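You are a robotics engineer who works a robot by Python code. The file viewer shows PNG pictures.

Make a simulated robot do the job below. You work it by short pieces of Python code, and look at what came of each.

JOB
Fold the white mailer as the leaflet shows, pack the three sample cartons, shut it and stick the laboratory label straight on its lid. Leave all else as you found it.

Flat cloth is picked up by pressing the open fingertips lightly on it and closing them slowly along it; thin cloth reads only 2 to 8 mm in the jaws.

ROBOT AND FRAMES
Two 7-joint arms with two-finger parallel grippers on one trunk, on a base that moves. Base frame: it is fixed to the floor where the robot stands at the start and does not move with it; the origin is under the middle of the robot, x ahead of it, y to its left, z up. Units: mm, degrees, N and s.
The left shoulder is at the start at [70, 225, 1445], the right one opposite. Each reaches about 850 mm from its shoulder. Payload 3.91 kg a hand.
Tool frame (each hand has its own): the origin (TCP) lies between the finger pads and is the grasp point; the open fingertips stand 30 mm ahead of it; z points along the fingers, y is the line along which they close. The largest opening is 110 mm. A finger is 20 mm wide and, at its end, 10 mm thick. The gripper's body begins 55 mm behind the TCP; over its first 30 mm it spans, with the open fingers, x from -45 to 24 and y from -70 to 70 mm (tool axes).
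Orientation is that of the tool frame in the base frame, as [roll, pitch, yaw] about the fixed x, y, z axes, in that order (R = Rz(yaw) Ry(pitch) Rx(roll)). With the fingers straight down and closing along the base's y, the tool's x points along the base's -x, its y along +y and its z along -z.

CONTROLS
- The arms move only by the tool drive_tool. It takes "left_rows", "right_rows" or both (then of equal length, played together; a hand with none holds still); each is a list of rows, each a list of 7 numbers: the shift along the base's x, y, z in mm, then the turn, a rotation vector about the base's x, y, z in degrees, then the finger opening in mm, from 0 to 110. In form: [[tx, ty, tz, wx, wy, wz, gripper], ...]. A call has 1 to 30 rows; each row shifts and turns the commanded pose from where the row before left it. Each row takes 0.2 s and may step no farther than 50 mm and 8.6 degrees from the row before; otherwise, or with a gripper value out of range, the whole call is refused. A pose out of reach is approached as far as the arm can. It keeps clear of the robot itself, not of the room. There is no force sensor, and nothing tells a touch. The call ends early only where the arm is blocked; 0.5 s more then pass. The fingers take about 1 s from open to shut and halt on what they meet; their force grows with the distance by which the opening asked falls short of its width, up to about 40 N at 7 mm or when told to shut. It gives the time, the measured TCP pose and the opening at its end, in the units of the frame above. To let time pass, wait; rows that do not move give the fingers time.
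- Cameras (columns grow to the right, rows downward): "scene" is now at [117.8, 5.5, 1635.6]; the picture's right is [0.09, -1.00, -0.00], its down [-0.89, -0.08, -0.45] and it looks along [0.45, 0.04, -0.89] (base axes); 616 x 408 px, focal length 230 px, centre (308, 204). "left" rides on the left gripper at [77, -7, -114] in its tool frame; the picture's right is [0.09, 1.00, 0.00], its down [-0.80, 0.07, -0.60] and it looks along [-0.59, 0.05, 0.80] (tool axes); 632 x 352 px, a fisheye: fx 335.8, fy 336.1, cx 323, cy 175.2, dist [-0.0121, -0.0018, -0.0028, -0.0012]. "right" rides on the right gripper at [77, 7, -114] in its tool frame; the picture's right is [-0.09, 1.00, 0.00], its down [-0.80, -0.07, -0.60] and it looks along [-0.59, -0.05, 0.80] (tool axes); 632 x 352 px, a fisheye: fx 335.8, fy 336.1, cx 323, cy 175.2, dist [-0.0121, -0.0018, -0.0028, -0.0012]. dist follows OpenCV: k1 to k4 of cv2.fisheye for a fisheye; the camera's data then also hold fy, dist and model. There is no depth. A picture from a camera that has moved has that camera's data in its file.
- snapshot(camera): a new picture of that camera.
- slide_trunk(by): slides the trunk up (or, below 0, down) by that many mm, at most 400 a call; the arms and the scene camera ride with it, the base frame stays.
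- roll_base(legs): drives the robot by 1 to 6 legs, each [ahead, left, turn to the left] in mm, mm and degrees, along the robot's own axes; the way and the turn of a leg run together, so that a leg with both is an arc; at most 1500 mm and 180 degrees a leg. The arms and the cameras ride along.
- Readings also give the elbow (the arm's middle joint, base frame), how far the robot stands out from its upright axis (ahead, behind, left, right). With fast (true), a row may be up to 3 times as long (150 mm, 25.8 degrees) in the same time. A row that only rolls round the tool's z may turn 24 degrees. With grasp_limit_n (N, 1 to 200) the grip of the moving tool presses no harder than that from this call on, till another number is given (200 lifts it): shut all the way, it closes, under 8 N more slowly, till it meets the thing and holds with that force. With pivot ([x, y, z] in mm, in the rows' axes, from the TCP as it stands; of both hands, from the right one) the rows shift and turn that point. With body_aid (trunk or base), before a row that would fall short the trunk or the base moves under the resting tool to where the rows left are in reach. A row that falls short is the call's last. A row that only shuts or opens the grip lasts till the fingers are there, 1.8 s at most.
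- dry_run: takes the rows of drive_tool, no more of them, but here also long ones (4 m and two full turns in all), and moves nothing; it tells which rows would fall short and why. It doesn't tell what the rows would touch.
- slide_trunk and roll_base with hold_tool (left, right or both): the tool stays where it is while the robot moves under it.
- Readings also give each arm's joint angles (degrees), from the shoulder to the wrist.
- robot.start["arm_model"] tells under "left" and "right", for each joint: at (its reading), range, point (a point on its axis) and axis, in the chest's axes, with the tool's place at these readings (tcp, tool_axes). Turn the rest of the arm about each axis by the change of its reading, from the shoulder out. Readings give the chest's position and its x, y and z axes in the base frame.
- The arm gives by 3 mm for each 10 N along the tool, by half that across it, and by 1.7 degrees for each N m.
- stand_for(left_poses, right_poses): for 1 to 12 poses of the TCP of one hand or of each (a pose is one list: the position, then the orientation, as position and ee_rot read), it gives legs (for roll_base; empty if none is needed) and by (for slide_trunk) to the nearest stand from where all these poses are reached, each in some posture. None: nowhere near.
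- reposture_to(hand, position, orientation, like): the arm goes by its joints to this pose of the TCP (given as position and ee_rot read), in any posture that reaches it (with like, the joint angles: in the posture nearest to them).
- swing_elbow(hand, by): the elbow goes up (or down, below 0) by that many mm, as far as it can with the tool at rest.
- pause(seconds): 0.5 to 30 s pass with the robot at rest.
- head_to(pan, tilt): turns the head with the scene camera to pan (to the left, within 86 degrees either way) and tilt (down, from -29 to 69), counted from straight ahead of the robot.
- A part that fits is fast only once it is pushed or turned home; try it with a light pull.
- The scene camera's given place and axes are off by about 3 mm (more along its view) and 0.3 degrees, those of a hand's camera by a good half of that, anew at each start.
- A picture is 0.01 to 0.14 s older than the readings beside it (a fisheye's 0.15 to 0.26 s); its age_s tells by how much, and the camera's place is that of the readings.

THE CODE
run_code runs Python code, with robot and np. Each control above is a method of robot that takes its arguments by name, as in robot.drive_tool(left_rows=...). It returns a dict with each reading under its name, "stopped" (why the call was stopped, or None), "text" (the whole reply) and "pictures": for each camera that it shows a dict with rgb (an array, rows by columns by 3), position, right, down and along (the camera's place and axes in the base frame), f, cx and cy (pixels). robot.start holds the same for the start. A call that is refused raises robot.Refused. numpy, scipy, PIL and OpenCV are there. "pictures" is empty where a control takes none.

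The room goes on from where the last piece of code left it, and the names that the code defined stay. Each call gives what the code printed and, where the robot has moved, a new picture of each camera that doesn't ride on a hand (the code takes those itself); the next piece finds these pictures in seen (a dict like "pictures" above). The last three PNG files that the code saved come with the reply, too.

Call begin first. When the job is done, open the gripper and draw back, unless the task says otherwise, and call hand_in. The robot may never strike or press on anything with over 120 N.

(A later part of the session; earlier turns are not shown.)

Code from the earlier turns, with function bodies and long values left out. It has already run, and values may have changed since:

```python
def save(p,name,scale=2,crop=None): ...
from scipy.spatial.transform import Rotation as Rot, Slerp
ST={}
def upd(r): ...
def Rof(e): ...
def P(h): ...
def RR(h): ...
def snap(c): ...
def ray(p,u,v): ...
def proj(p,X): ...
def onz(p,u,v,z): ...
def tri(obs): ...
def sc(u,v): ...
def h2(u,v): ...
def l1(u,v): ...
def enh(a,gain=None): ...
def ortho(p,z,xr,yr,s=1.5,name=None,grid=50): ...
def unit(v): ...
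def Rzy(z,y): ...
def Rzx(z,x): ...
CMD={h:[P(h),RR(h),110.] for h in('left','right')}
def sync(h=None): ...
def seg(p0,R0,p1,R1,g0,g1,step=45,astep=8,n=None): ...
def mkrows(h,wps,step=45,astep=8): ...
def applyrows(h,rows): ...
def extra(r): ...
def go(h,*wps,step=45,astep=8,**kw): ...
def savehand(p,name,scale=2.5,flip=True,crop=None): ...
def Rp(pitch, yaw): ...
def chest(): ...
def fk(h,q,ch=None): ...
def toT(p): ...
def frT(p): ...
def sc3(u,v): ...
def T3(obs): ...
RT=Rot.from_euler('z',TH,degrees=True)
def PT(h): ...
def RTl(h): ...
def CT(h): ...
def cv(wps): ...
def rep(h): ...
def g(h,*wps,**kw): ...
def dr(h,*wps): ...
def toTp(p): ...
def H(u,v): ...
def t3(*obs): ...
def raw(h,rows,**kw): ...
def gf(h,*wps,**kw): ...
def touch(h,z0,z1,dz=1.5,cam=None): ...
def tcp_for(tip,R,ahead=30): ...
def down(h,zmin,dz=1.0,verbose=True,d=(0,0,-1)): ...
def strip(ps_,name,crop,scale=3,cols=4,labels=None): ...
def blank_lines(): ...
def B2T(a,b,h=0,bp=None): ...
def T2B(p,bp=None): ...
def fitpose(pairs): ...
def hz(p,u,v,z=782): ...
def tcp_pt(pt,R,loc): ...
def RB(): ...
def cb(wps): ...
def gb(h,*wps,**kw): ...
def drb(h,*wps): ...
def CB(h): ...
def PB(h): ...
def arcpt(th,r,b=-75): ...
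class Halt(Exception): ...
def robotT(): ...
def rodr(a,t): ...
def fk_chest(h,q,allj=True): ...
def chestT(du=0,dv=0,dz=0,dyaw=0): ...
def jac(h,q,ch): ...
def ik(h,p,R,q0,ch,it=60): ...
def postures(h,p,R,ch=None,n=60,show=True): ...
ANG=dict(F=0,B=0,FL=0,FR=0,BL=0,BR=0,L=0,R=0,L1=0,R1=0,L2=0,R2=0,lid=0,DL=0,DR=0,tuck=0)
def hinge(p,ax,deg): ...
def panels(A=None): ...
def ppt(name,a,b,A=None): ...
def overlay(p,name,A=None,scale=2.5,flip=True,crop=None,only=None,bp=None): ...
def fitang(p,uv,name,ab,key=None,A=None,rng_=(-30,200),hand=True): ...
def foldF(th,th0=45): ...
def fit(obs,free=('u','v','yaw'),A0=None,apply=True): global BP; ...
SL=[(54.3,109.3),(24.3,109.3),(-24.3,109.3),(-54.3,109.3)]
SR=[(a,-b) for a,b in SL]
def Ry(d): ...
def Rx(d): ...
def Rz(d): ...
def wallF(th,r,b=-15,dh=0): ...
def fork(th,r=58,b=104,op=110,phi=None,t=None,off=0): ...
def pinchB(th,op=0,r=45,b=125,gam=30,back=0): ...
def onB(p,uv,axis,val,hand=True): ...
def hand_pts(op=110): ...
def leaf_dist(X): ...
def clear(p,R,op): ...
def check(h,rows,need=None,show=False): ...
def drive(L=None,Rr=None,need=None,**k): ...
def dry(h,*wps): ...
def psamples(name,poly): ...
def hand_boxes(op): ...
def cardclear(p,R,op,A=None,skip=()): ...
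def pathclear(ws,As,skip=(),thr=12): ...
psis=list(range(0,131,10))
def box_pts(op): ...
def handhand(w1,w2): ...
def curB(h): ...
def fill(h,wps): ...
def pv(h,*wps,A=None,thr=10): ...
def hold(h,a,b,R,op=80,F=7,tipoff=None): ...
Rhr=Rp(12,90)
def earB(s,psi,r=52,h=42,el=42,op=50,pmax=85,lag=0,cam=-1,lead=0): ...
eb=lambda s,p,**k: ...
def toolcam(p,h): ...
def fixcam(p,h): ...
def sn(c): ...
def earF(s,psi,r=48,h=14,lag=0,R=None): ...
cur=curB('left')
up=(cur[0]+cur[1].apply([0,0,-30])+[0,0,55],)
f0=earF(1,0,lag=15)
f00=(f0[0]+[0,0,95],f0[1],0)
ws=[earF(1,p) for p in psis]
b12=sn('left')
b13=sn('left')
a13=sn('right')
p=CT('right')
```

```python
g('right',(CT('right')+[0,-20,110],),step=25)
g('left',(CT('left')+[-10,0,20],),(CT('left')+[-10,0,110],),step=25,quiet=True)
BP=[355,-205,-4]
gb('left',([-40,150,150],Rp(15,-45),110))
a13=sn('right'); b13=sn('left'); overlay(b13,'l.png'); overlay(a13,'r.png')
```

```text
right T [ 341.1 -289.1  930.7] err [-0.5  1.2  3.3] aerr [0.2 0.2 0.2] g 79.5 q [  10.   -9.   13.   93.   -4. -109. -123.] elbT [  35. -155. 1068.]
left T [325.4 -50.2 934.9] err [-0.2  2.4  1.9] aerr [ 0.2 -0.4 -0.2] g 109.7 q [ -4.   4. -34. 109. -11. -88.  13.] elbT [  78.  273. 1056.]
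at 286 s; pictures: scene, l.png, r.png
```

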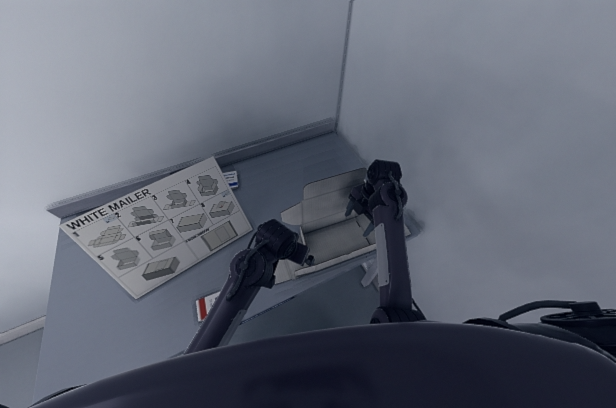

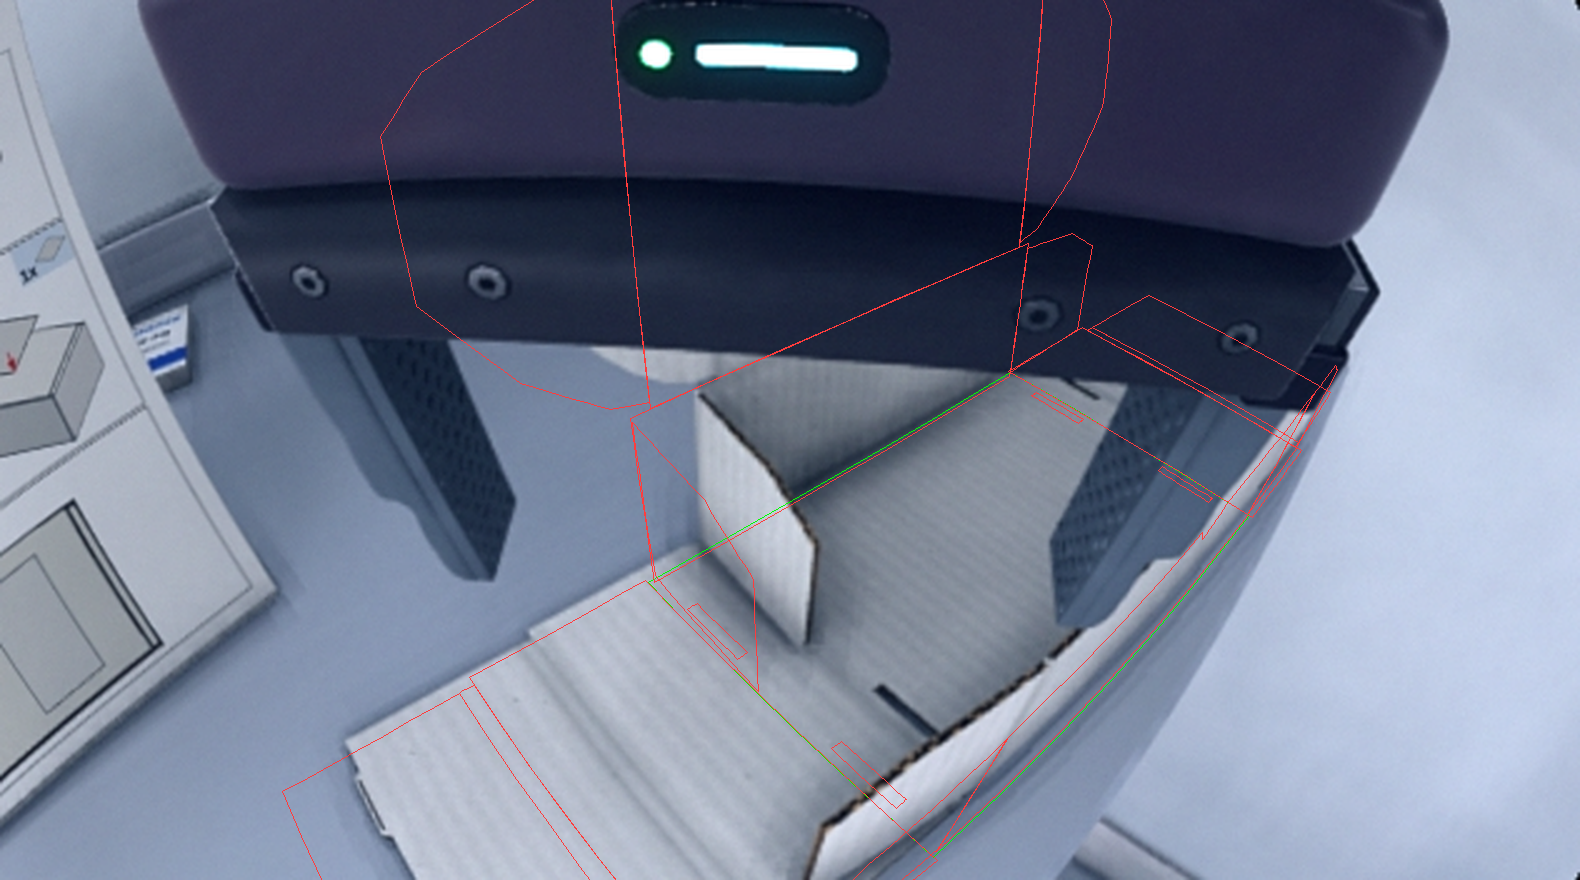

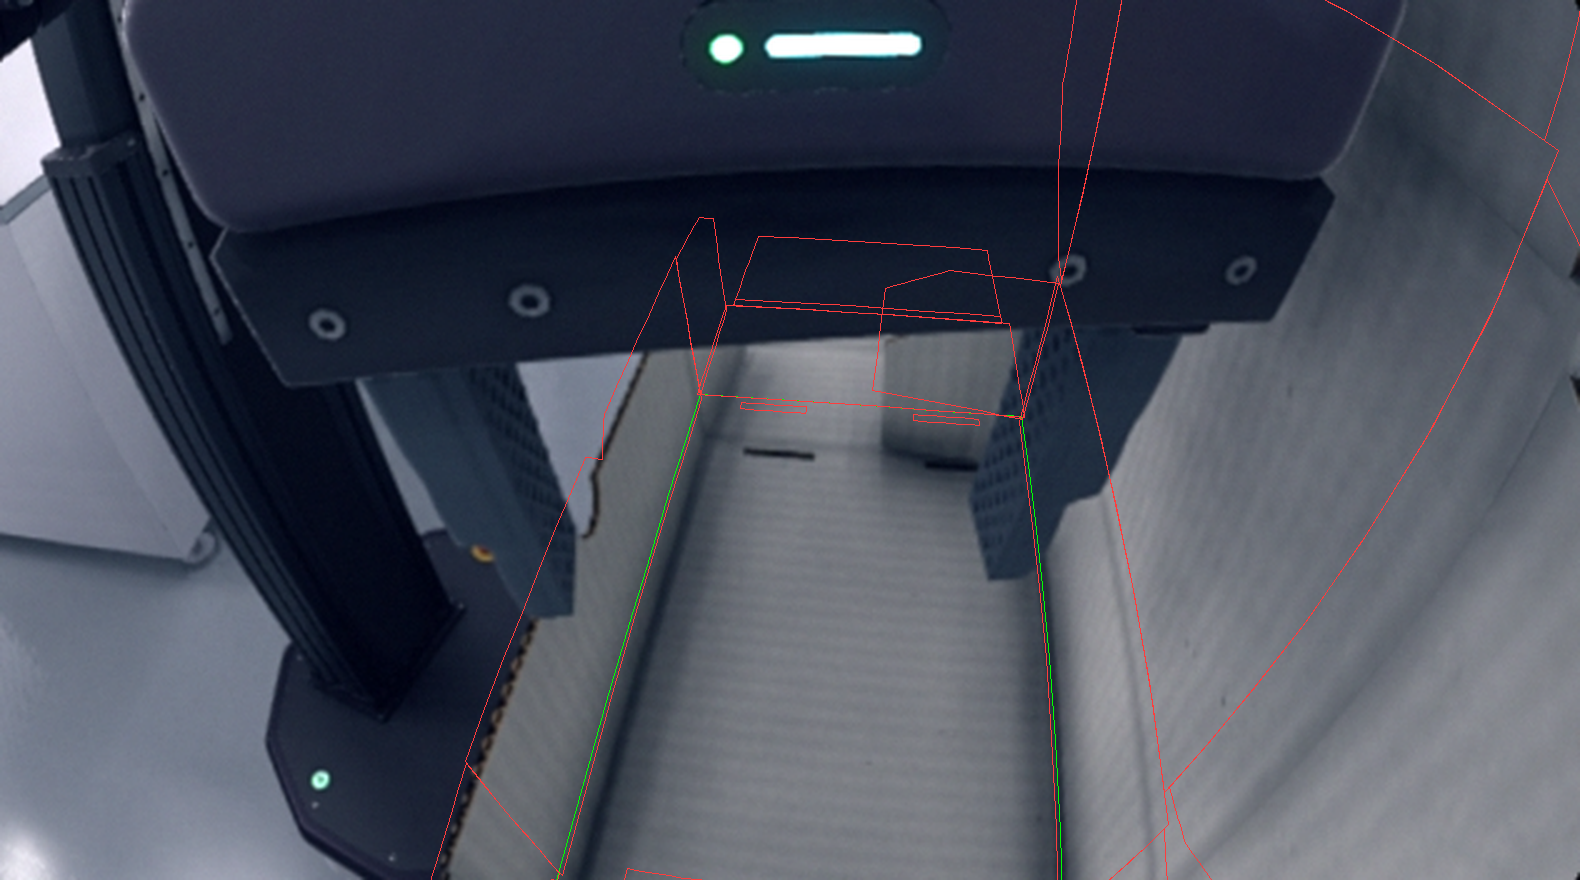

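```python
fit([(b13,(529,631),'L',(76,193.5)),(b13,(345,743),'L2',(70.5,275)),(b13,(878,687),'base',SL[2]),(b13,(1099,399),'base',SR[1]),(a13,(744,451),'base',SL[3]),(a13,(814,457),'base',SL[2]),(a13,(925,465),'base',SL[1])])
fit([(b13,(1048,660),'F',(-150,113)),(a13,(490,740),'F',(-150,113),(-150,-113)),(b13,(825,827),'FL',(-146,158)),(b13,(816,541),'BL',(133,183))],free=('F','FL','BL','B'))
overlay(b13,'l.png')
def grip(panel,pt,zdir,xdir,A=None,op=0,back=0,off=0):
    "tips at flat point pt of the panel; tool z and x given in the flat blank's axes"
    M=panels(A)[panel][0]; Rm=Rot.from_matrix(M[:3,:3]); R=Rm*Rzx(zdir,xdir)
    tip=(M@np.r_[pt,-1.3+off,1])[:3]
    return (tcp_pt(tip,R,[0,0,30+back]),R,op)
def gFL(psi,**k): return grip('FL',(-103,160),[1,0,0],[0,-1,0],dict(FL=psi),**k)
print(gFL(0)[1].as_matrix(),gFL(133)[1].as_matrix())
ws=[gFL(p) for p in psis]; pathclear(ws,[dict(FL=p) for p in psis])
hr=(tcp_for([-3,-72,0],Rhr),Rhr,80); print([round(handhand(w,hr)) for w in ws])
pv('left',gFL(ANG['FL'],op=40,back=80),gFL(ANG['FL'],op=40))
drb('left',gFL(ANG['FL'],op=40,back=80),*[gFL(p) for p in(ANG['FL'],45,90,133)])
```

```text
{'u': 358.8, 'v': -234.3, 'yaw': -4.1} res mm [0.6 0.5 2.3 2.  1.2 1.6 1.6]
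{'F': 87.4, 'FL': 5.0, 'BL': 83.7, 'B': 90.5} res mm [ 2.5  3.1 28.3  0. ]
[[ 0. -1.  0.]
 [-1.  0.  0.]
 [ 0. -0. -1.]] [[-0.7  0.7  0. ]
 [ 0.7  0.7  0. ]
 [-0.   0.  -1. ]]
{('f+', 'FL'): (-1, 13), ('f-', 'FL'): (-1, 13)}
[117, 116, 118, 122, 129, 118, 108, 100, 94, 89, 77, 68, 65, 69]
{}
hand-hand 89
left {'wall': 418, 'back': 542, 'leaf': 211, 'table': 114, 'tips': 30}
every row is in reach 
left {'wall': 360, 'back': 532, 'leaf': 207, 'table': 114, 'tips': 31}
every row is in reach
at 286 s; pictures: scene, l.png
```

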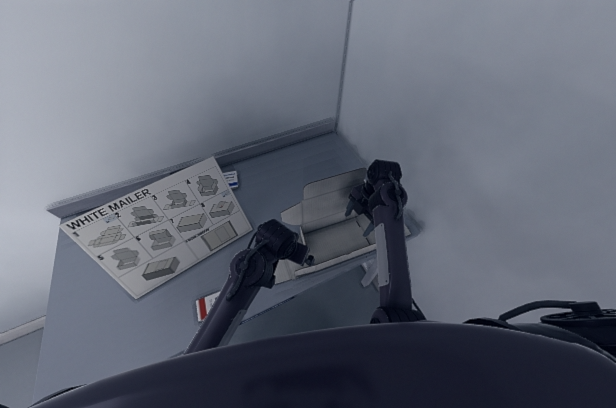

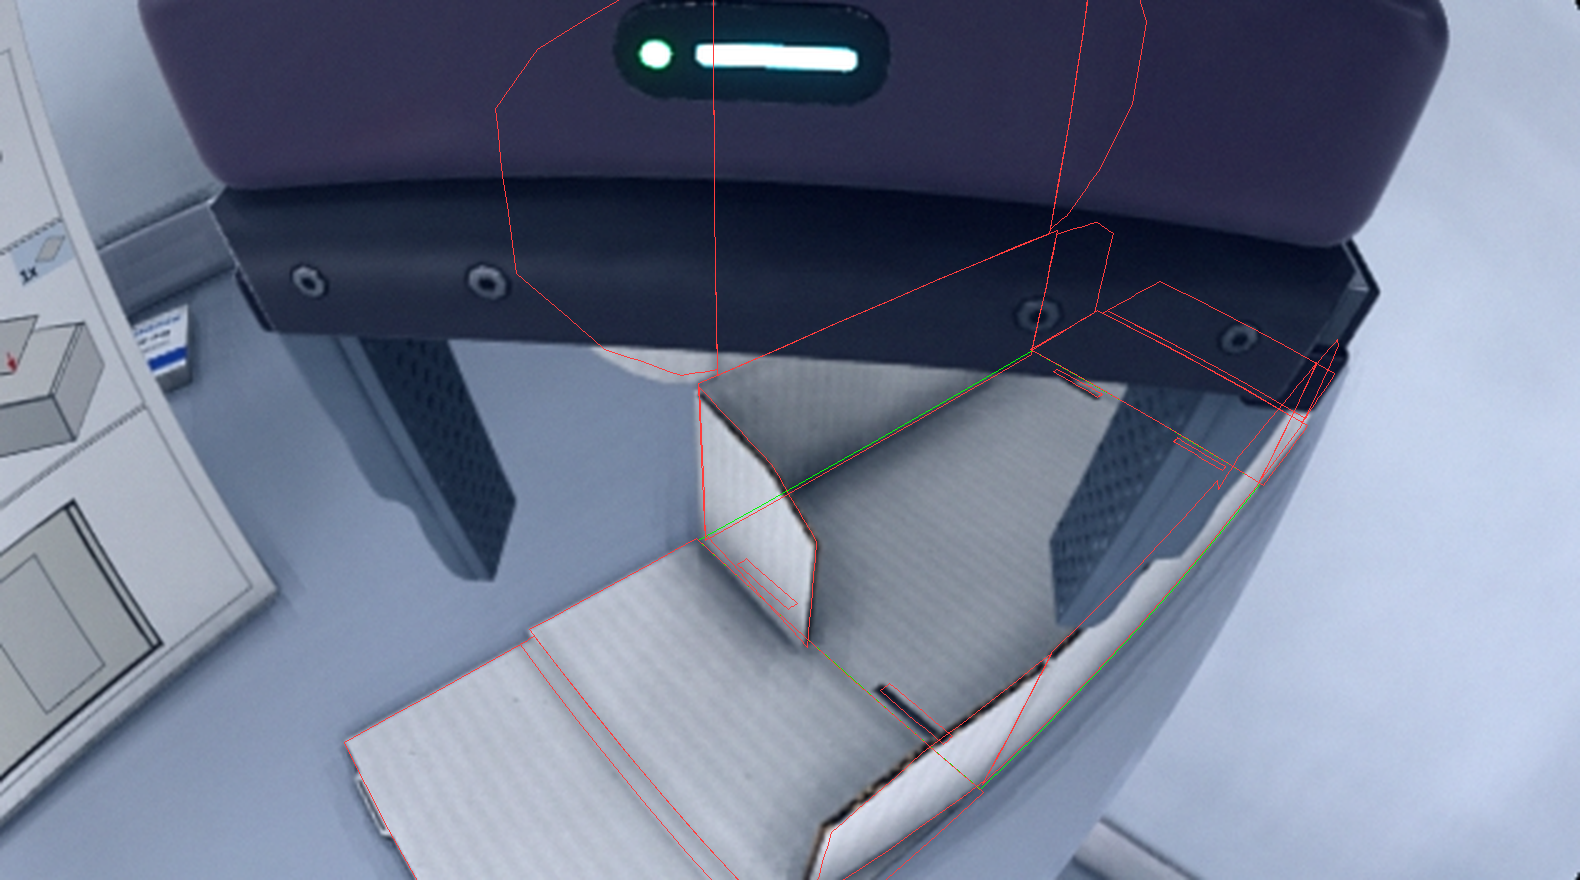

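```python
ANG.update(F=87,B=89,FL=5,BL=84)
def gF(b,op=0,back=0,r=22,side=-1,A=None): return grip('F',(-74.5-r,b),[1,0,0],[0,side,0],A,op=op,back=back)
g('left',([290,60,940],Rp(5,0)),quiet=True)
pv('right',([-30,-70,150],),gF(-80,40,85),gF(-80,40))
gb('right',([-30,-70,150],),gF(-80,40,85)); gb('right',gF(-80,40),step=25)
a13=sn('right'); overlay(a13,'r.png')
```

```text
{}
hand-hand 246
right {'wall': 152, 'back': 535, 'leaf': 369, 'table': 109, 'tips': 23}
every row is in reach 
right T [ 272.6 -309.5  920. ] err [ 1.3 -1.3  1.2] aerr [0.4 0.4 0.4] g 40.5 q [  -7.   -2.    8.  109.   -2.  -99. -110.] elbT [ -59. -159. 1056.]
right T [ 274.5 -309.6  835. ] err [-1.2 -1.1  1.1] aerr [0.4 0.4 0.4] g 40.5 q [  -7.   -2.    8.   96.   -3.  -86. -109.] elbT [ -65. -158. 1057.]
at 291 s; pictures: scene, r.png
```

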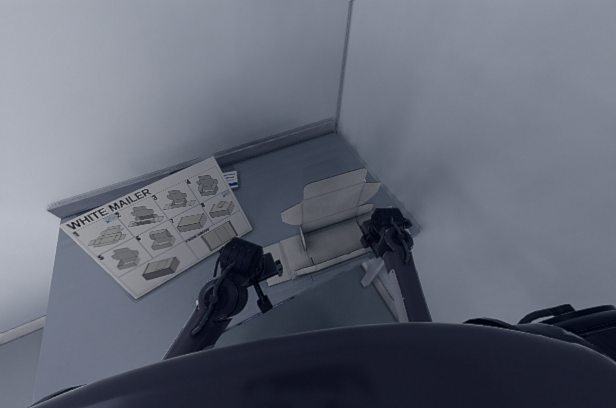

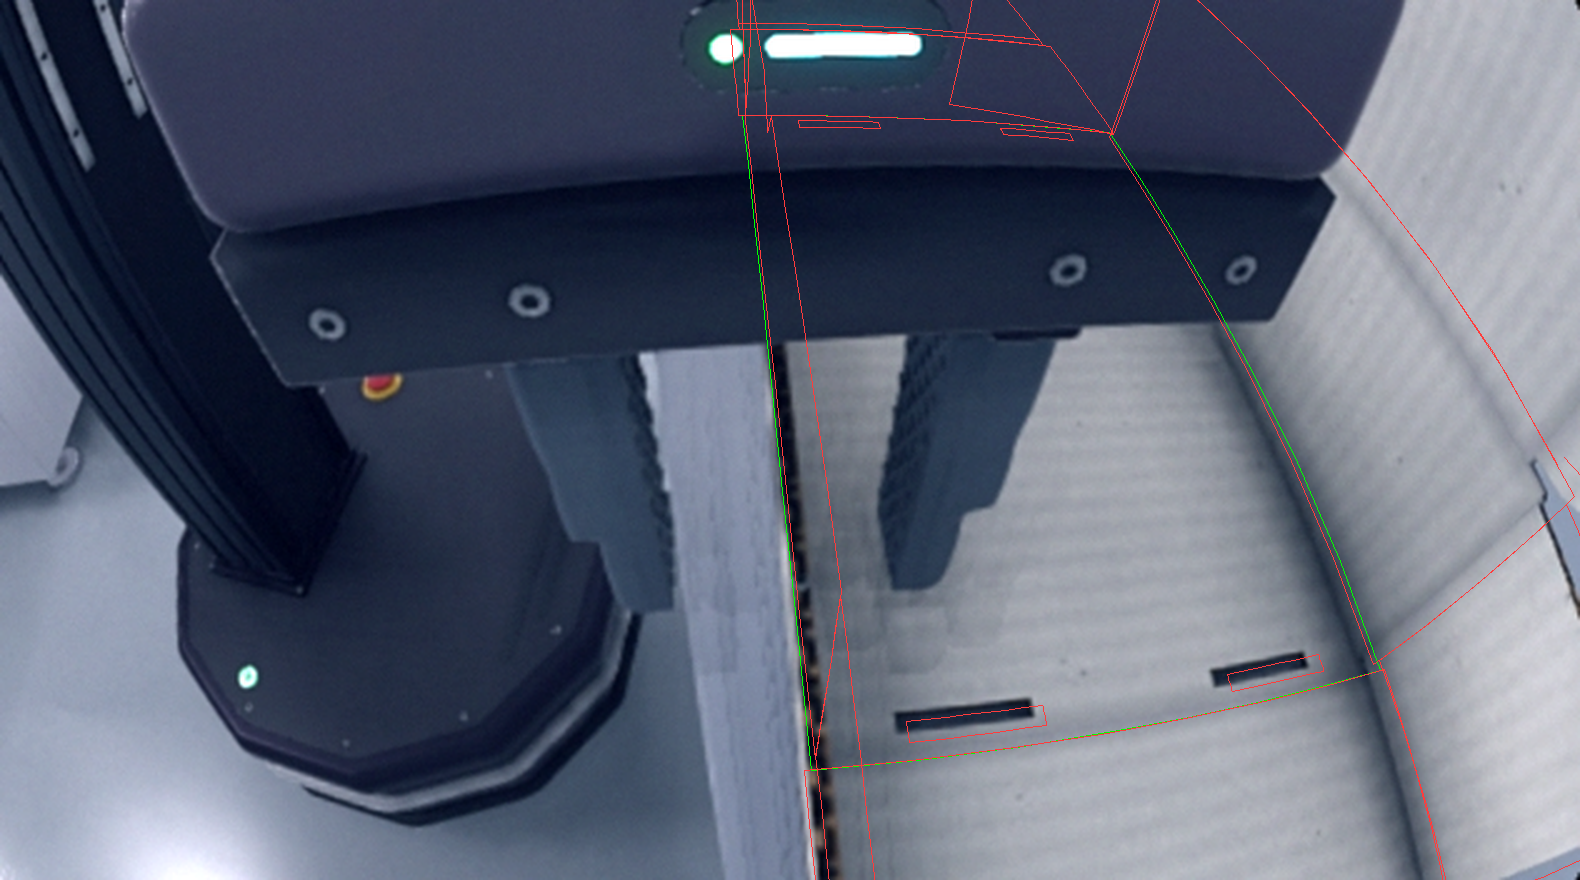

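```python
BP[0]-=2; BP[1]+=2
gb('right',gF(-80,40),quiet=True); gb('right',(None,None,0),quiet=True)
old=list(BP); BP=[362,-135,0]
try:
    drb('right',gF(-80))
    postures('right',*cb([gF(-80)])[0][:2],n=30)
finally: BP=old
```

```text
right {'wall': 211, 'back': 583, 'leaf': 292, 'table': 109, 'tips': 24}
every row is in reach 
[ 11.  24. -27.  88. -78. -63.  -4.] elb [ -15. -305. 1088.]
[ 18.  31. -40.  88. -76. -54.   4.] elb [   1. -340. 1111.]
[ 29.  37. -57.  89. -71. -44.  12.] elb [  26. -373. 1144.]
[  1.  10.  -7.  90. -70. -79. -29.] elb [ -42. -228. 1060.]
[ 53.  41. -91.  92. -60. -29.  26.] elb [  80. -402. 1212.]
[  68.   38. -112.   93.  -52.  -21.   35.] elb [ 117. -401. 1256.]
[ -9.   2.  -6.  97. -23. -85. -78.] elb [ -78. -176. 1057.]
[  -9.   -0.  -12.   97.   22.  -85. -117.] elb [ -76. -159. 1057.]
[  -8.   -2.  -14.   95.   39.  -84. -132.] elb [ -65. -152. 1056.]
[  -3.  -11.  -11.   90.   70.  -79. -166.] elb [ -28. -119. 1061.]
at 292 s; pictures: scene
```

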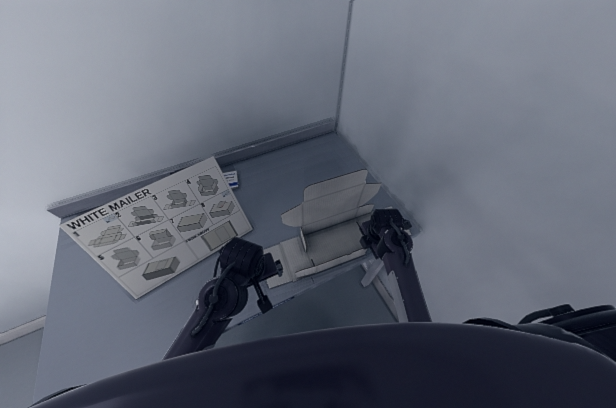

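```python
BP=[362,-135,0]
gb('right',gF(-80),step=15,astep=2)
pv('left',gFL(5,op=40,back=85),gFL(5,op=40))
print([round(handhand(gFL(p),curB('right'))) for p in psis])
drb('left',gFL(5,op=40,back=85),*[gFL(p) for p in(5,45,90,133)])
gb('left',gFL(5,op=40,back=85))
b13=sn('left'); overlay(b13,'l.png')
```

```text
right T [ 282.1 -212.1  835.4] err [-2.4  2.9  1.5] aerr [0.4 0.4 0.1] g 2.4 q [-11.   1.  -9.  99.   1. -86. -98.] elbT [ -86. -163. 1059.]
{}
hand-hand 88
left {'wall': 511, 'back': 570, 'leaf': 202, 'table': 114, 'tips': 30}
every row is in reach 
[90, 88, 87, 87, 89, 92, 97, 88, 80, 75, 68, 57, 48, 43]
left {'wall': 455, 'back': 538, 'leaf': 184, 'table': 114, 'tips': 31}
every row is in reach 
left T [282.5  26.4 927.3] err [-1.3  1.6  1.8] aerr [-0.1  0.1 -0.1] g 40.4 q [  -1.   18.  -50.  115.   38. -102.  115.] elbT [ 110.  331. 1062.]
at 297 s; pictures: scene, l.png
```

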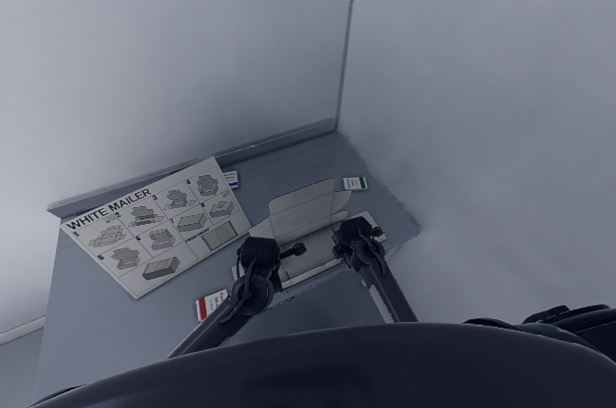

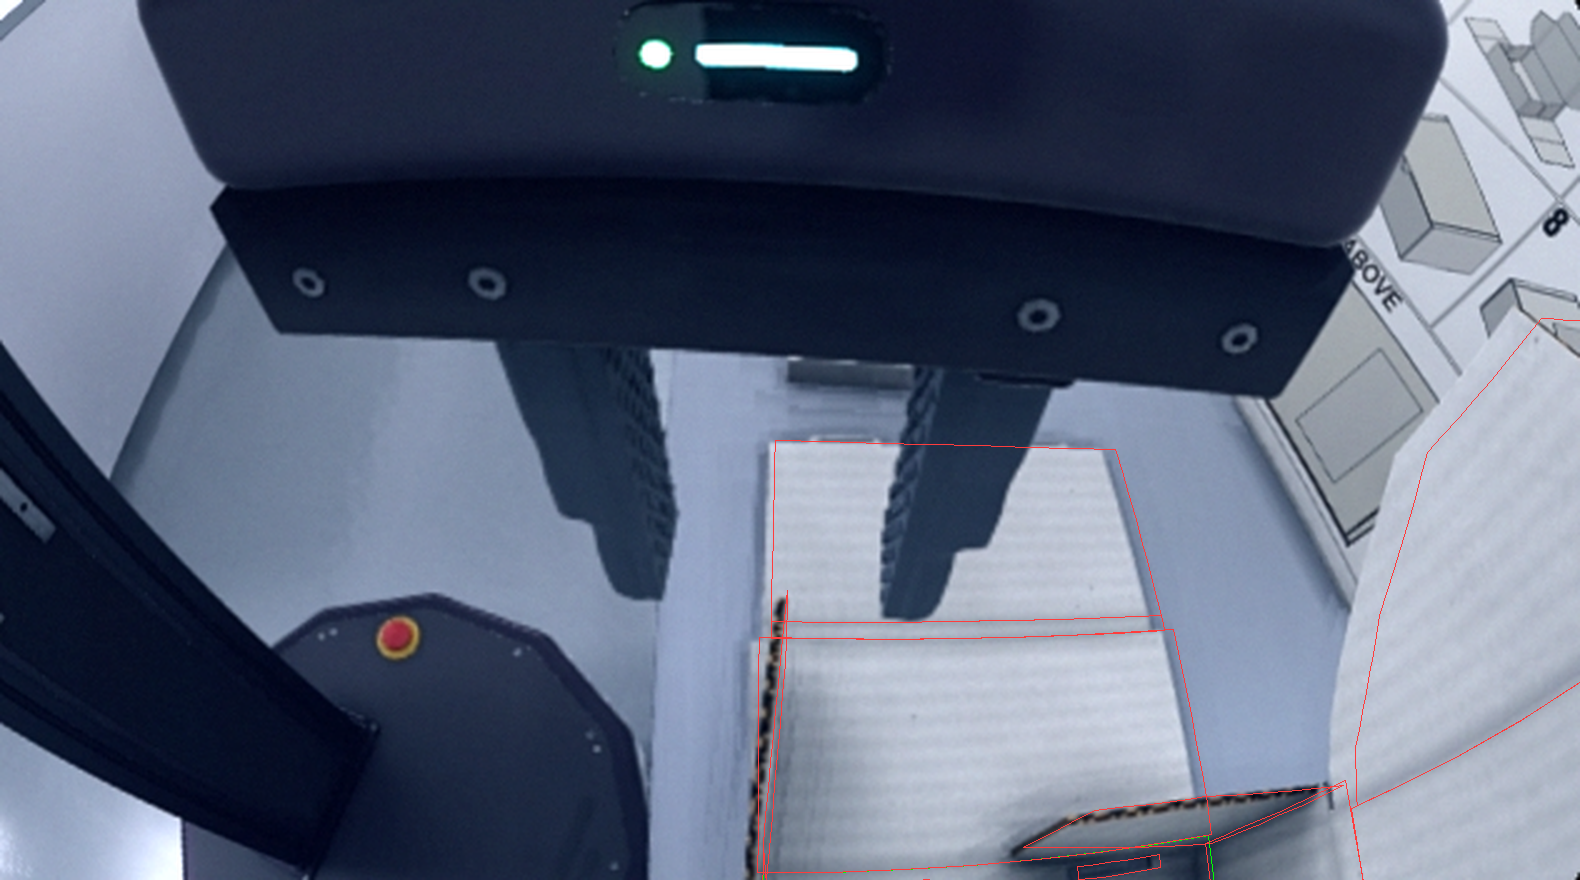

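```python
BP[0]-=2
gb('left',gFL(5,op=40),step=25,quiet=True); gb('left',(None,None,0))
gb('left',*[gFL(p) for p in list(range(15,126,10))+[131,136]],astep=6)
a13=sn('right'); overlay(a13,'r0.png',dict(FL=136),scale=2); b13=sn('left'); overlay(b13,'l0.png',dict(FL=136))
gb('left',*[gFL(p) for p in (125,115,105,95,88)],astep=6,quiet=True)
gb('left',(None,None,30),quiet=True)
gb('left',gFL(88,op=30,back=80),step=25)
b14=sn('left'); overlay(b14,'l1.png',dict(FL=88))
```

```text
left T [284.2  26.4 841.2] err [-2.   1.5  0.6] aerr [ 0.2  0.4 -0.2] g 2.1 q [ -9.   9. -42. 102.  38. -87. 107.] elbT [  60.  299. 1060.]
left T [313.  -55.2 844.9] err [-2.2  0.4  2.8] aerr [ 0.1 -0.1 -0.1] g 2.1 q [  3.   2. -37.  88. -22. -88.  29.] elbT [ 110.  249. 1059.]
left T [325.  -17.3 923.5] err [-0.2  2.7  0.7] aerr [ 0.3  0.1 -0.5] g 30.2 q [  -1.    3.  -34.  105.   -4. -101.   55.] elbT [  92.  260. 1056.]
at 309 s; pictures: scene, r0.png, l0.png, l1.png
```

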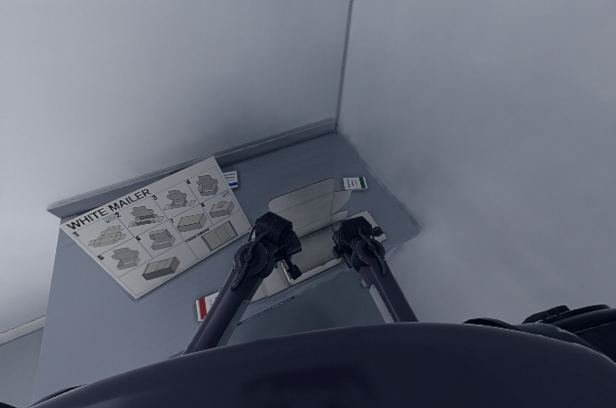

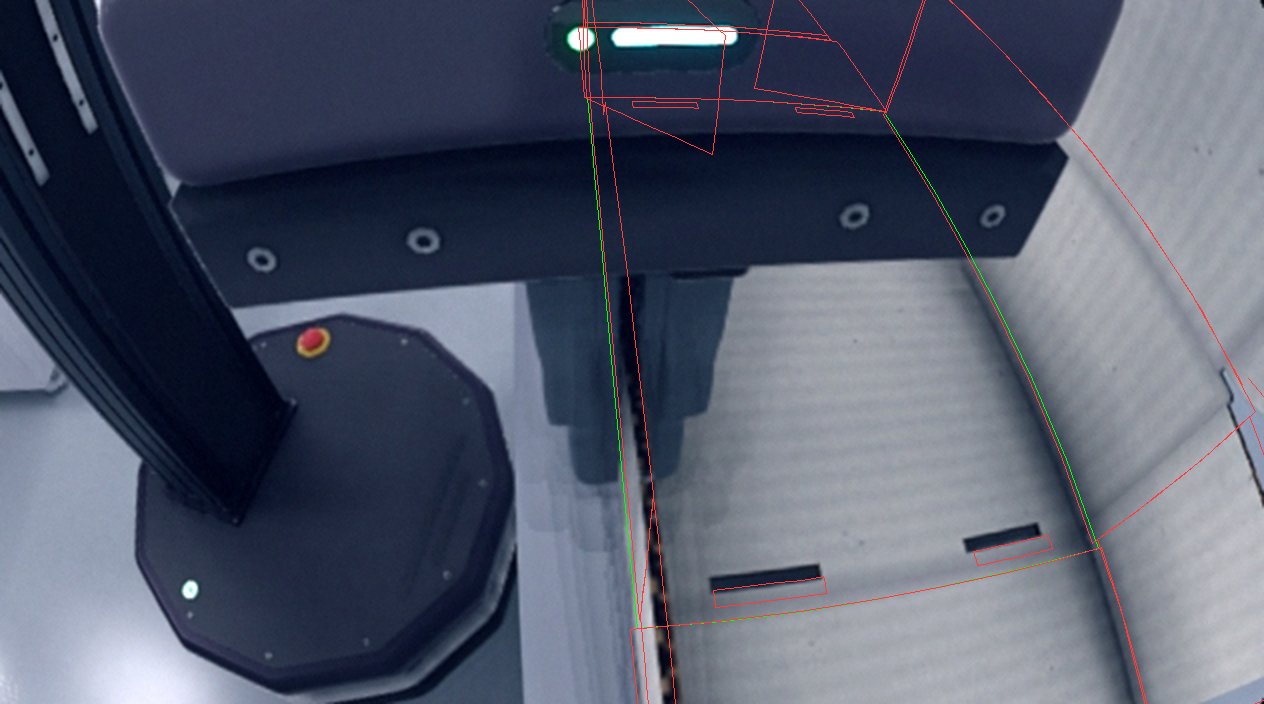

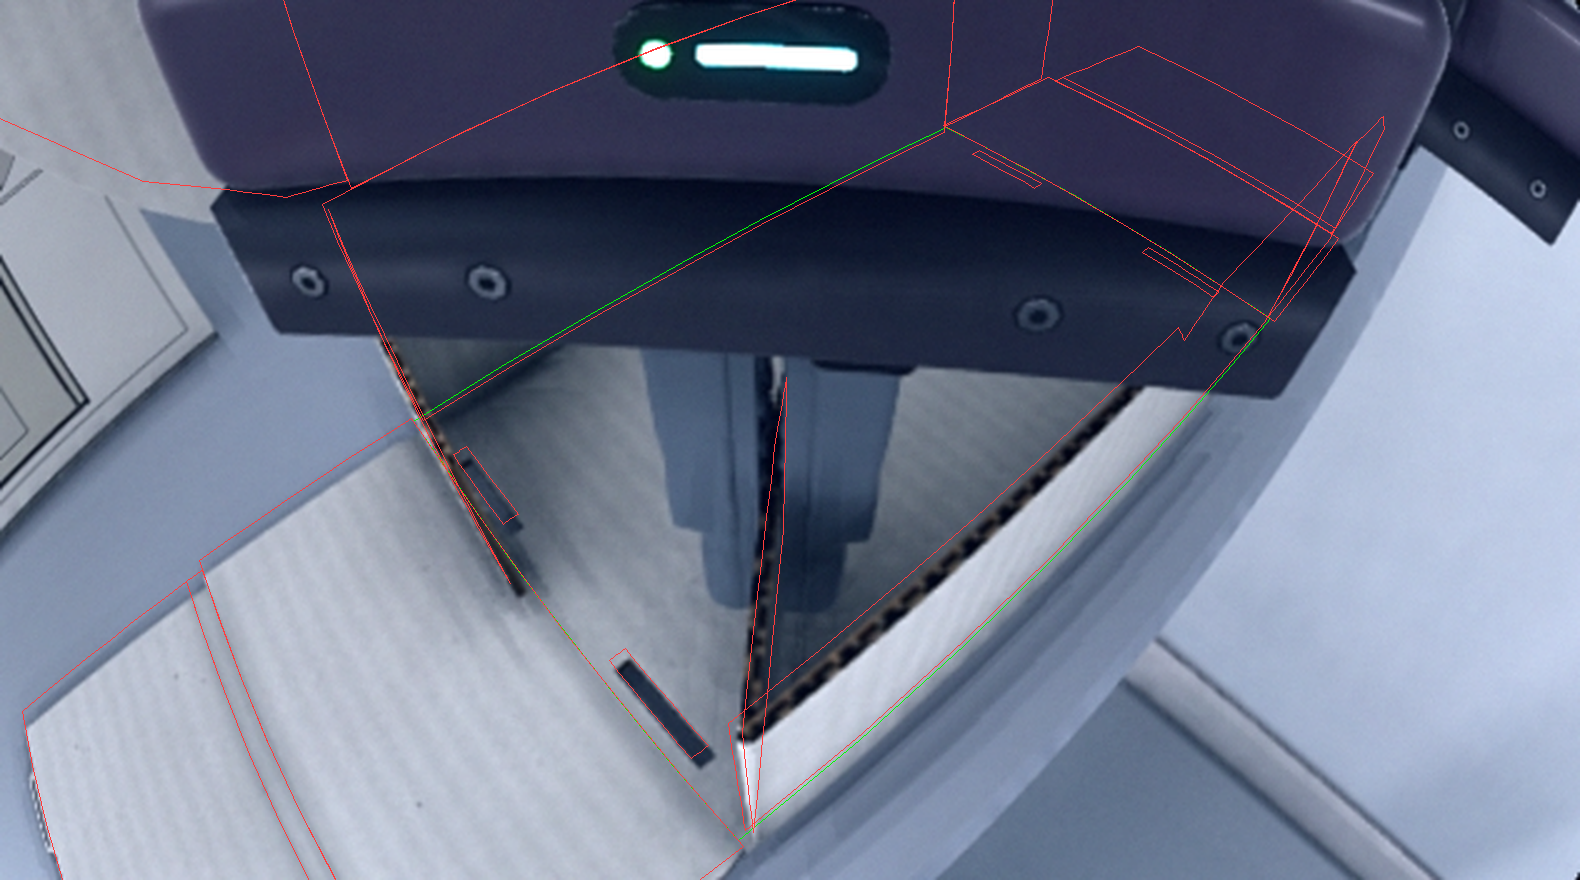

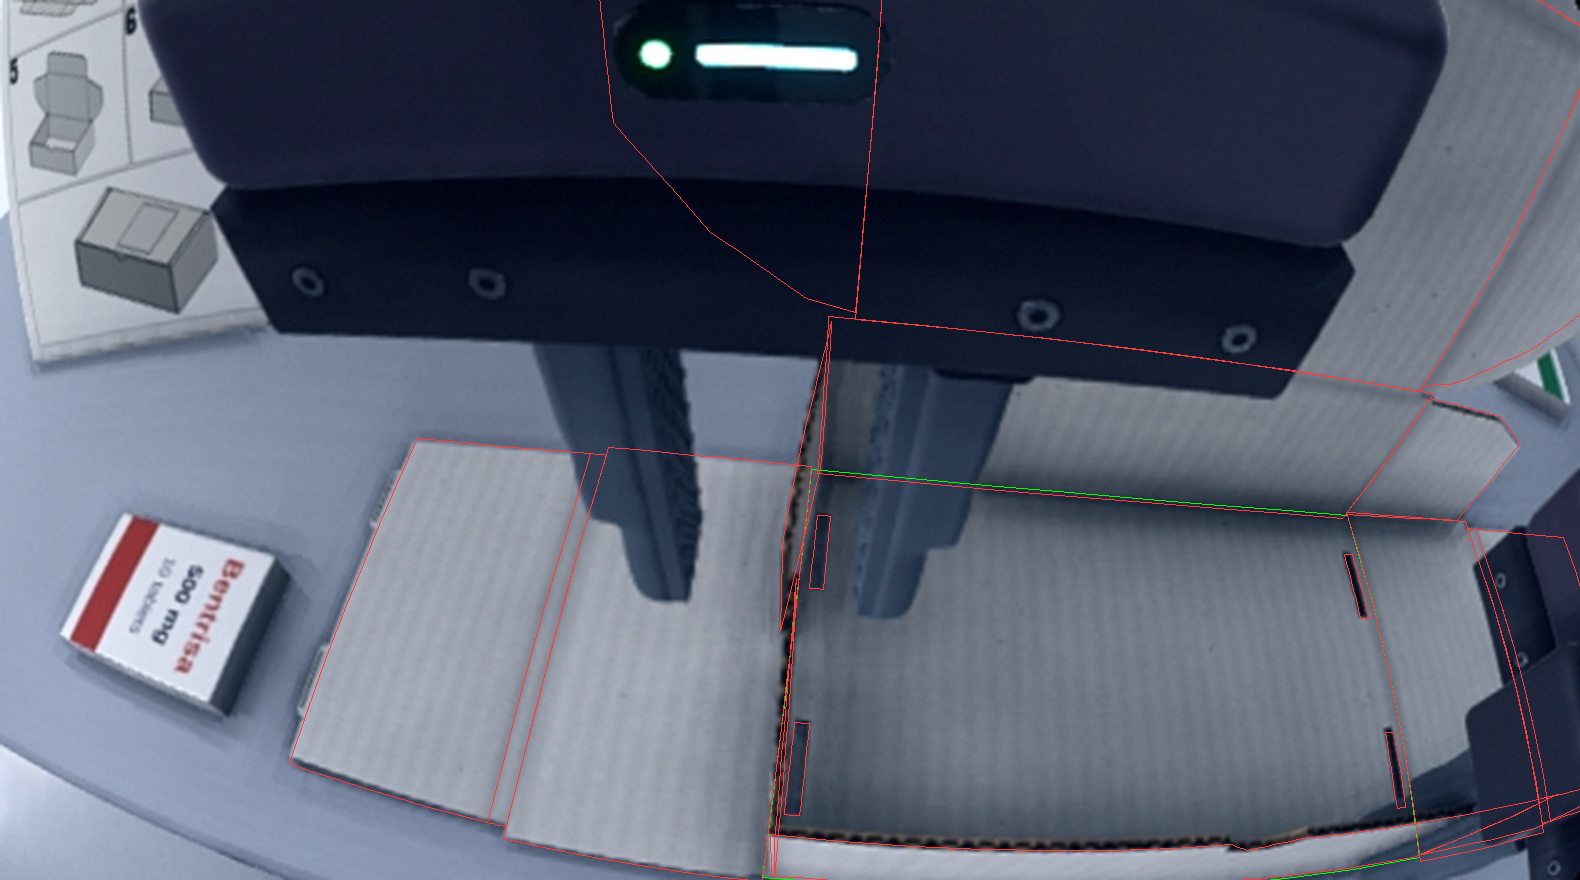

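```python
ANG.update(FL=87)
def gBR(psi,el=45,r=42,bb=160,**k):
    e=np.radians(el); return grip('BR',(74.5+r,-bb),[-np.sin(e),np.cos(e),0],[-np.cos(e),-np.sin(e),0],dict(BR=psi),**k)
ps2_=list(range(0,137,8))
Rhl=Rp(12,-90); hl=(tcp_for([0,175,0],Rhl),Rhl,100)
for el,r,bb in((45,42,160),(45,48,162),(42,50,162),(48,46,164)):
    ws=[gBR(p,el,r,bb) for p in ps2_]; print(el,r,bb,end=' '); pathclear(ws,[dict(BR=p) for p in ps2_])
    cs=[clear(*cb([w])[0]) for w in ws]; print('   ',{k:round(float(min(c[k] for c in cs))) for k in cs[0]},min(round(handhand(w,hl)) for w in ws))
pv('left',(tcp_for([-10,185,110],Rhl),Rhl,100),(tcp_for([0,175,12],Rhl),))
```

```text
45 42 160 {('f+', 'BR'): (-1, 17), ('f-', 'BR'): (-1, 17), ('cam', 'F'): (-8, 17), ('body', 'lid'): (11, 17)}
    {'wall': 80, 'back': 427, 'leaf': 212, 'table': 64, 'tips': 37} 55
45 48 162 {('f+', 'BR'): (-1, 17), ('f-', 'BR'): (-1, 17), ('cam', 'F'): (-4, 17)}
    {'wall': 78, 'back': 427, 'leaf': 214, 'table': 70, 'tips': 43} 55
42 50 162 {('f+', 'BR'): (-1, 17), ('f-', 'BR'): (-1, 17), ('cam', 'F'): (-9, 17)}
    {'wall': 75, 'back': 427, 'leaf': 214, 'table': 63, 'tips': 45} 53
48 46 164 {('f+', 'BR'): (-1, 17), ('f-', 'BR'): (-1, 17), ('cam', 'F'): (0, 16), ('body', 'lid'): (11, 17)}
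    {'wall': 80, 'back': 427, 'leaf': 215, 'table': 76, 'tips': 42} 58
{('body', 'DL'): (6, 15)}
hand-hand 82
left {'wall': 504, 'back': 487, 'leaf': 108, 'table': 94, 'tips': 13}
left hand would fall short: row 6 (row 6: the arm would meet the robot's body; short by 50.0 mm and 0.0 degrees; another posture of the arm reaches the last pose; with body_aid the robot looks for a place from which the rows are in reach)
at 309 s; pictures: scene
```

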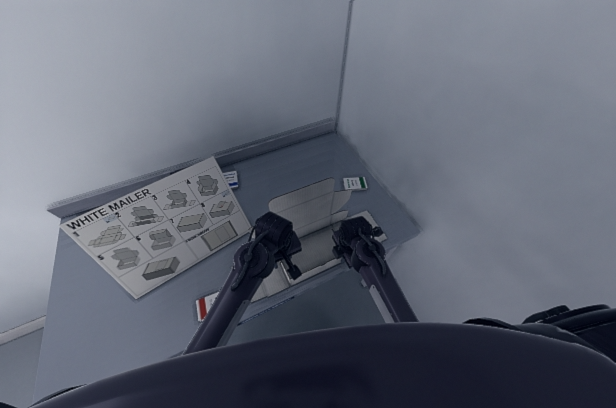

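```python
for el,r,bb in((52,48,166),(51,52,164),(54,48,168)):
    ws=[gBR(p,el,r,bb) for p in ps2_]; print(el,r,bb,end=' '); pathclear(ws,[dict(BR=p) for p in ps2_])
r=upd(robot.swing_elbow(hand='left',by=40)); print(extra(r)); rep('left')
Rhl=Rp(22,-90)
pv('left',(tcp_for([-15,185,110],Rhl),Rhl,100),(tcp_for([0,172,12],Rhl),))
```

```text
52 48 166 {('f+', 'BR'): (-1, 17), ('f-', 'BR'): (-1, 17), ('body', 'DR'): (8, 0), ('body', 'lid'): (8, 17)}
51 52 164 {('f+', 'BR'): (-1, 17), ('f-', 'BR'): (-1, 17), ('body', 'DR'): (8, 0), ('body', 'lid'): (8, 17)}
54 48 168 {('f+', 'BR'): (-1, 17), ('f-', 'BR'): (-1, 17), ('body', 'DR'): (7, 0), ('body', 'lid'): (7, 17)}
['left hand out of reach, approached as far as the arm can: row 1']
left T [325.2 -19.1 922.1] err [ 0.   0.9 -0.7] aerr [ 0.2  0.1 -0.4] g 30.2 q [   6.    9.  -48.  103.   38. -102.   29.] elbT [ 128.  276. 1061.]
{('f+', 'L'): (8, 15), ('f-', 'L'): (8, 15)}
hand-hand 84
left {'wall': 505, 'back': 487, 'leaf': 107, 'table': 85, 'tips': 12}
left hand would fall short: row 4, 5, 6 (row 4: the arm would meet the robot's body; short by 10.0 mm and 11.0 degrees; another posture of the arm reaches the last pose; with body_aid the robot looks for a place from which the rows are in reach)
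at 310 s; pictures: scene
```

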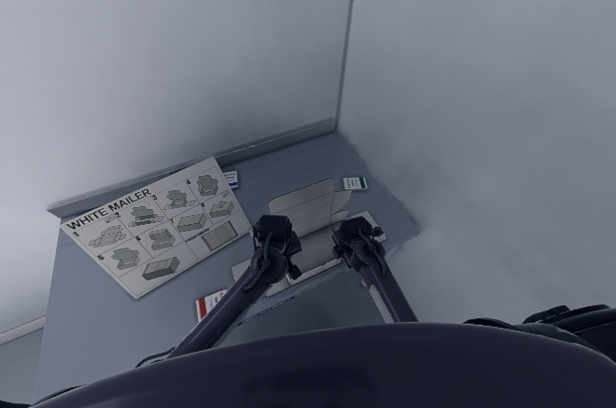

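```python
def repost(h,w,like,do=False):
    p,R=cb([w])[0][:2]; ch=chestT(); q1,_=ik(h,p,R,like,ch); q0=np.array(ST[h+'_joint angles']); print('target q',q1.round())
    ws=[];cs=[];el=[]
    for t in np.linspace(0,1,21):
        tp,Rm,pts,_=fk(h,q0+(q1-q0)*t,ch); R_=Rot.from_matrix(Rm); ws.append((T2B(tp),RB().inv()*R_,CMD[h][2])); cs.append(clear(tp,R_,CMD[h][2])); el.append(pts[3])
    pathclear(ws,[None]*21,thr=25); o=curB('left' if h=='right' else 'right')
    print({k:round(float(min(c[k] for c in cs))) for k in cs[0]},'hh',round(min(handhand(x,o) for x in ws)),'elbow v',np.array(el)[:,1].min().round(),np.array(el)[:,1].max().round())
    if do:
        r=upd(robot.reposture_to(hand=h,position=frT(p).tolist(),orientation=(RT*R).as_euler('xyz',degrees=True).tolist(),like=q1.tolist())); print(extra(r))
        CMD[h][0]=frT(p); CMD[h][1]=RT*R; rep(h)
wt=(tcp_for([-25,215,130],Rhl),Rhl)
o=postures('left',*cb([wt])[0][:2],n=40)
repost('left',wt,[15,40,-50,110,-45,-40,30])
```

```text
[  5.  37. -21. 114. -84. -38.  45.] elb [ 170.  416. 1117.]
[ 14.  48. -35. 116. -74. -31.  50.] elb [ 205.  446. 1157.]
[ 32.  58. -59. 117. -62. -23.  55.] elb [ 247.  464. 1213.]
[ 45.  60. -75. 118. -55. -20.  59.] elb [ 268.  464. 1244.]
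[ 103.   44. -147.  121.  -21.   -9.   78.] elb [ 348.  389. 1392.]
[ -19.  -22.    2.  121.   17.  -97. -100.] elb [ -21.  175. 1086.]
[ -18.  -17.   -2.  120.   31.  -98. -108.] elb [ -14.  192. 1079.]
[ -16.  -12.   -8.  119.   49. -100. -118.] elb [   4.  216. 1069.]
[ -13.   -6.  -12.  117.   64. -102. -126.] elb [  23.  238. 1062.]
[  -8.    3.  -20.  114.   84. -108. -135.] elb [  61.  276. 1057.]
target q [ 17.  50. -39. 116. -71. -29.  51.]
{('body', 'lid'): (16, 6), ('f+', 'DL'): (-8, 9), ('body', 'DL'): (18, 6), ('f-', 'lid'): (-3, 9), ('body', 'tuck'): (12, 8), ('f-', 'DL'): (-2, 8), ('f+', 'lid'): (15, 13)}
{'wall': 504, 'back': 463, 'leaf': 144, 'table': 190, 'tips': 113} hh 78 elbow v 275.0 452.0
at 310 s; pictures: none, as the robot has not moved
```

```python
w=([-20,190,150],Rp(28,-10))
pv('left',w)
gb('left',w)
r=upd(robot.swing_elbow(hand='left',by=70)); print(extra(r)); rep('left')
pv('left',(tcp_for([-15,185,110],Rhl),Rhl,100),(tcp_for([0,172,12],Rhl),))
```

```text
{}
hand-hand 95
left {'wall': 520, 'back': 557, 'leaf': 199, 'table': 191, 'tips': 114}
every row is in reach 
left T [339.8  57.3 932. ] err [-0.2  2.3 -1. ] aerr [0.5 0.  0.1] g 30.2 q [  5.  36. -62. 121.  40. -80.  35.] elbT [ 158.  407. 1107.]
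['left hand out of reach, approached as far as the arm can: row 1']
left T [339.6  57.4 932. ] err [-0.4  2.4 -1. ] aerr [0.5 0.  0.1] g 30.2 q [ 27.  38. -63. 117. -74. -75. 145.] elbT [ 246.  387. 1142.]
{('f+', 'L'): (8, 14), ('f-', 'L'): (8, 14)}
hand-hand 155
left {'wall': 575, 'back': 487, 'leaf': 107, 'table': 85, 'tips': 12}
every row is in reach
at 314 s; pictures: scene
```

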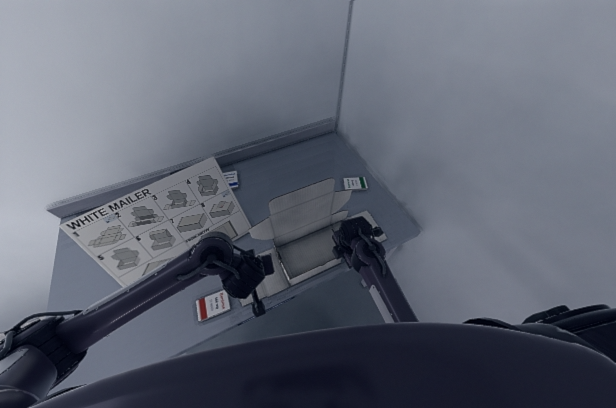

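```python
gb('left',(tcp_for([-15,185,110],Rhl),Rhl,100),quiet=True)
hold('left',0,172,Rhl,100,F=8)
gb('right',(None,None,40),quiet=True); gb('right',gF(-80,40,85),step=30)
gb_=lambda p,**k: gBR(p,52,48,166,**k)
b0=gb_(0,op=40); b00=(b0[0]+b0[1].apply([0,0,-45])+[0,-15,0],b0[1],40)
mid=([-30,-215,130],Rp(25,90))
pv('right',mid,b00,b0)
drb('right',mid,b00,b0,*[gb_(p) for p in(35,70,105,136)])
```

```text
left T [358.5  50.7 814.3] err [-1.5  2.4  7.7] aerr [-0.3  0.  -0.4] g 99.5 q [ 47.  44. -92.  93. -37. -18.  48.] elbT [ 297.  398. 1197.]
right T [ 279.8 -216.8  921.3] err [ 1.8 -1.8  2.5] aerr [0.4 0.2 0.1] g 40.6 q [ -10.    2.  -10.  112.    6.  -99. -103.] elbT [ -85. -169. 1060.]
{('body', 'DR'): (8, 16)}
hand-hand 236
right {'wall': 41, 'back': 426, 'leaf': 334, 'table': 89, 'tips': 44}
every row is in reach 
right {'wall': 41, 'back': 426, 'leaf': 218, 'table': 89, 'tips': 44}
right hand would fall short: row 13 (row 13: the arm would meet the robot's body; short by 14.0 mm and 12.0 degrees; another posture of the arm reaches the last pose; with body_aid the robot looks for a place from which the rows are in reach)
at 323 s; pictures: scene
```

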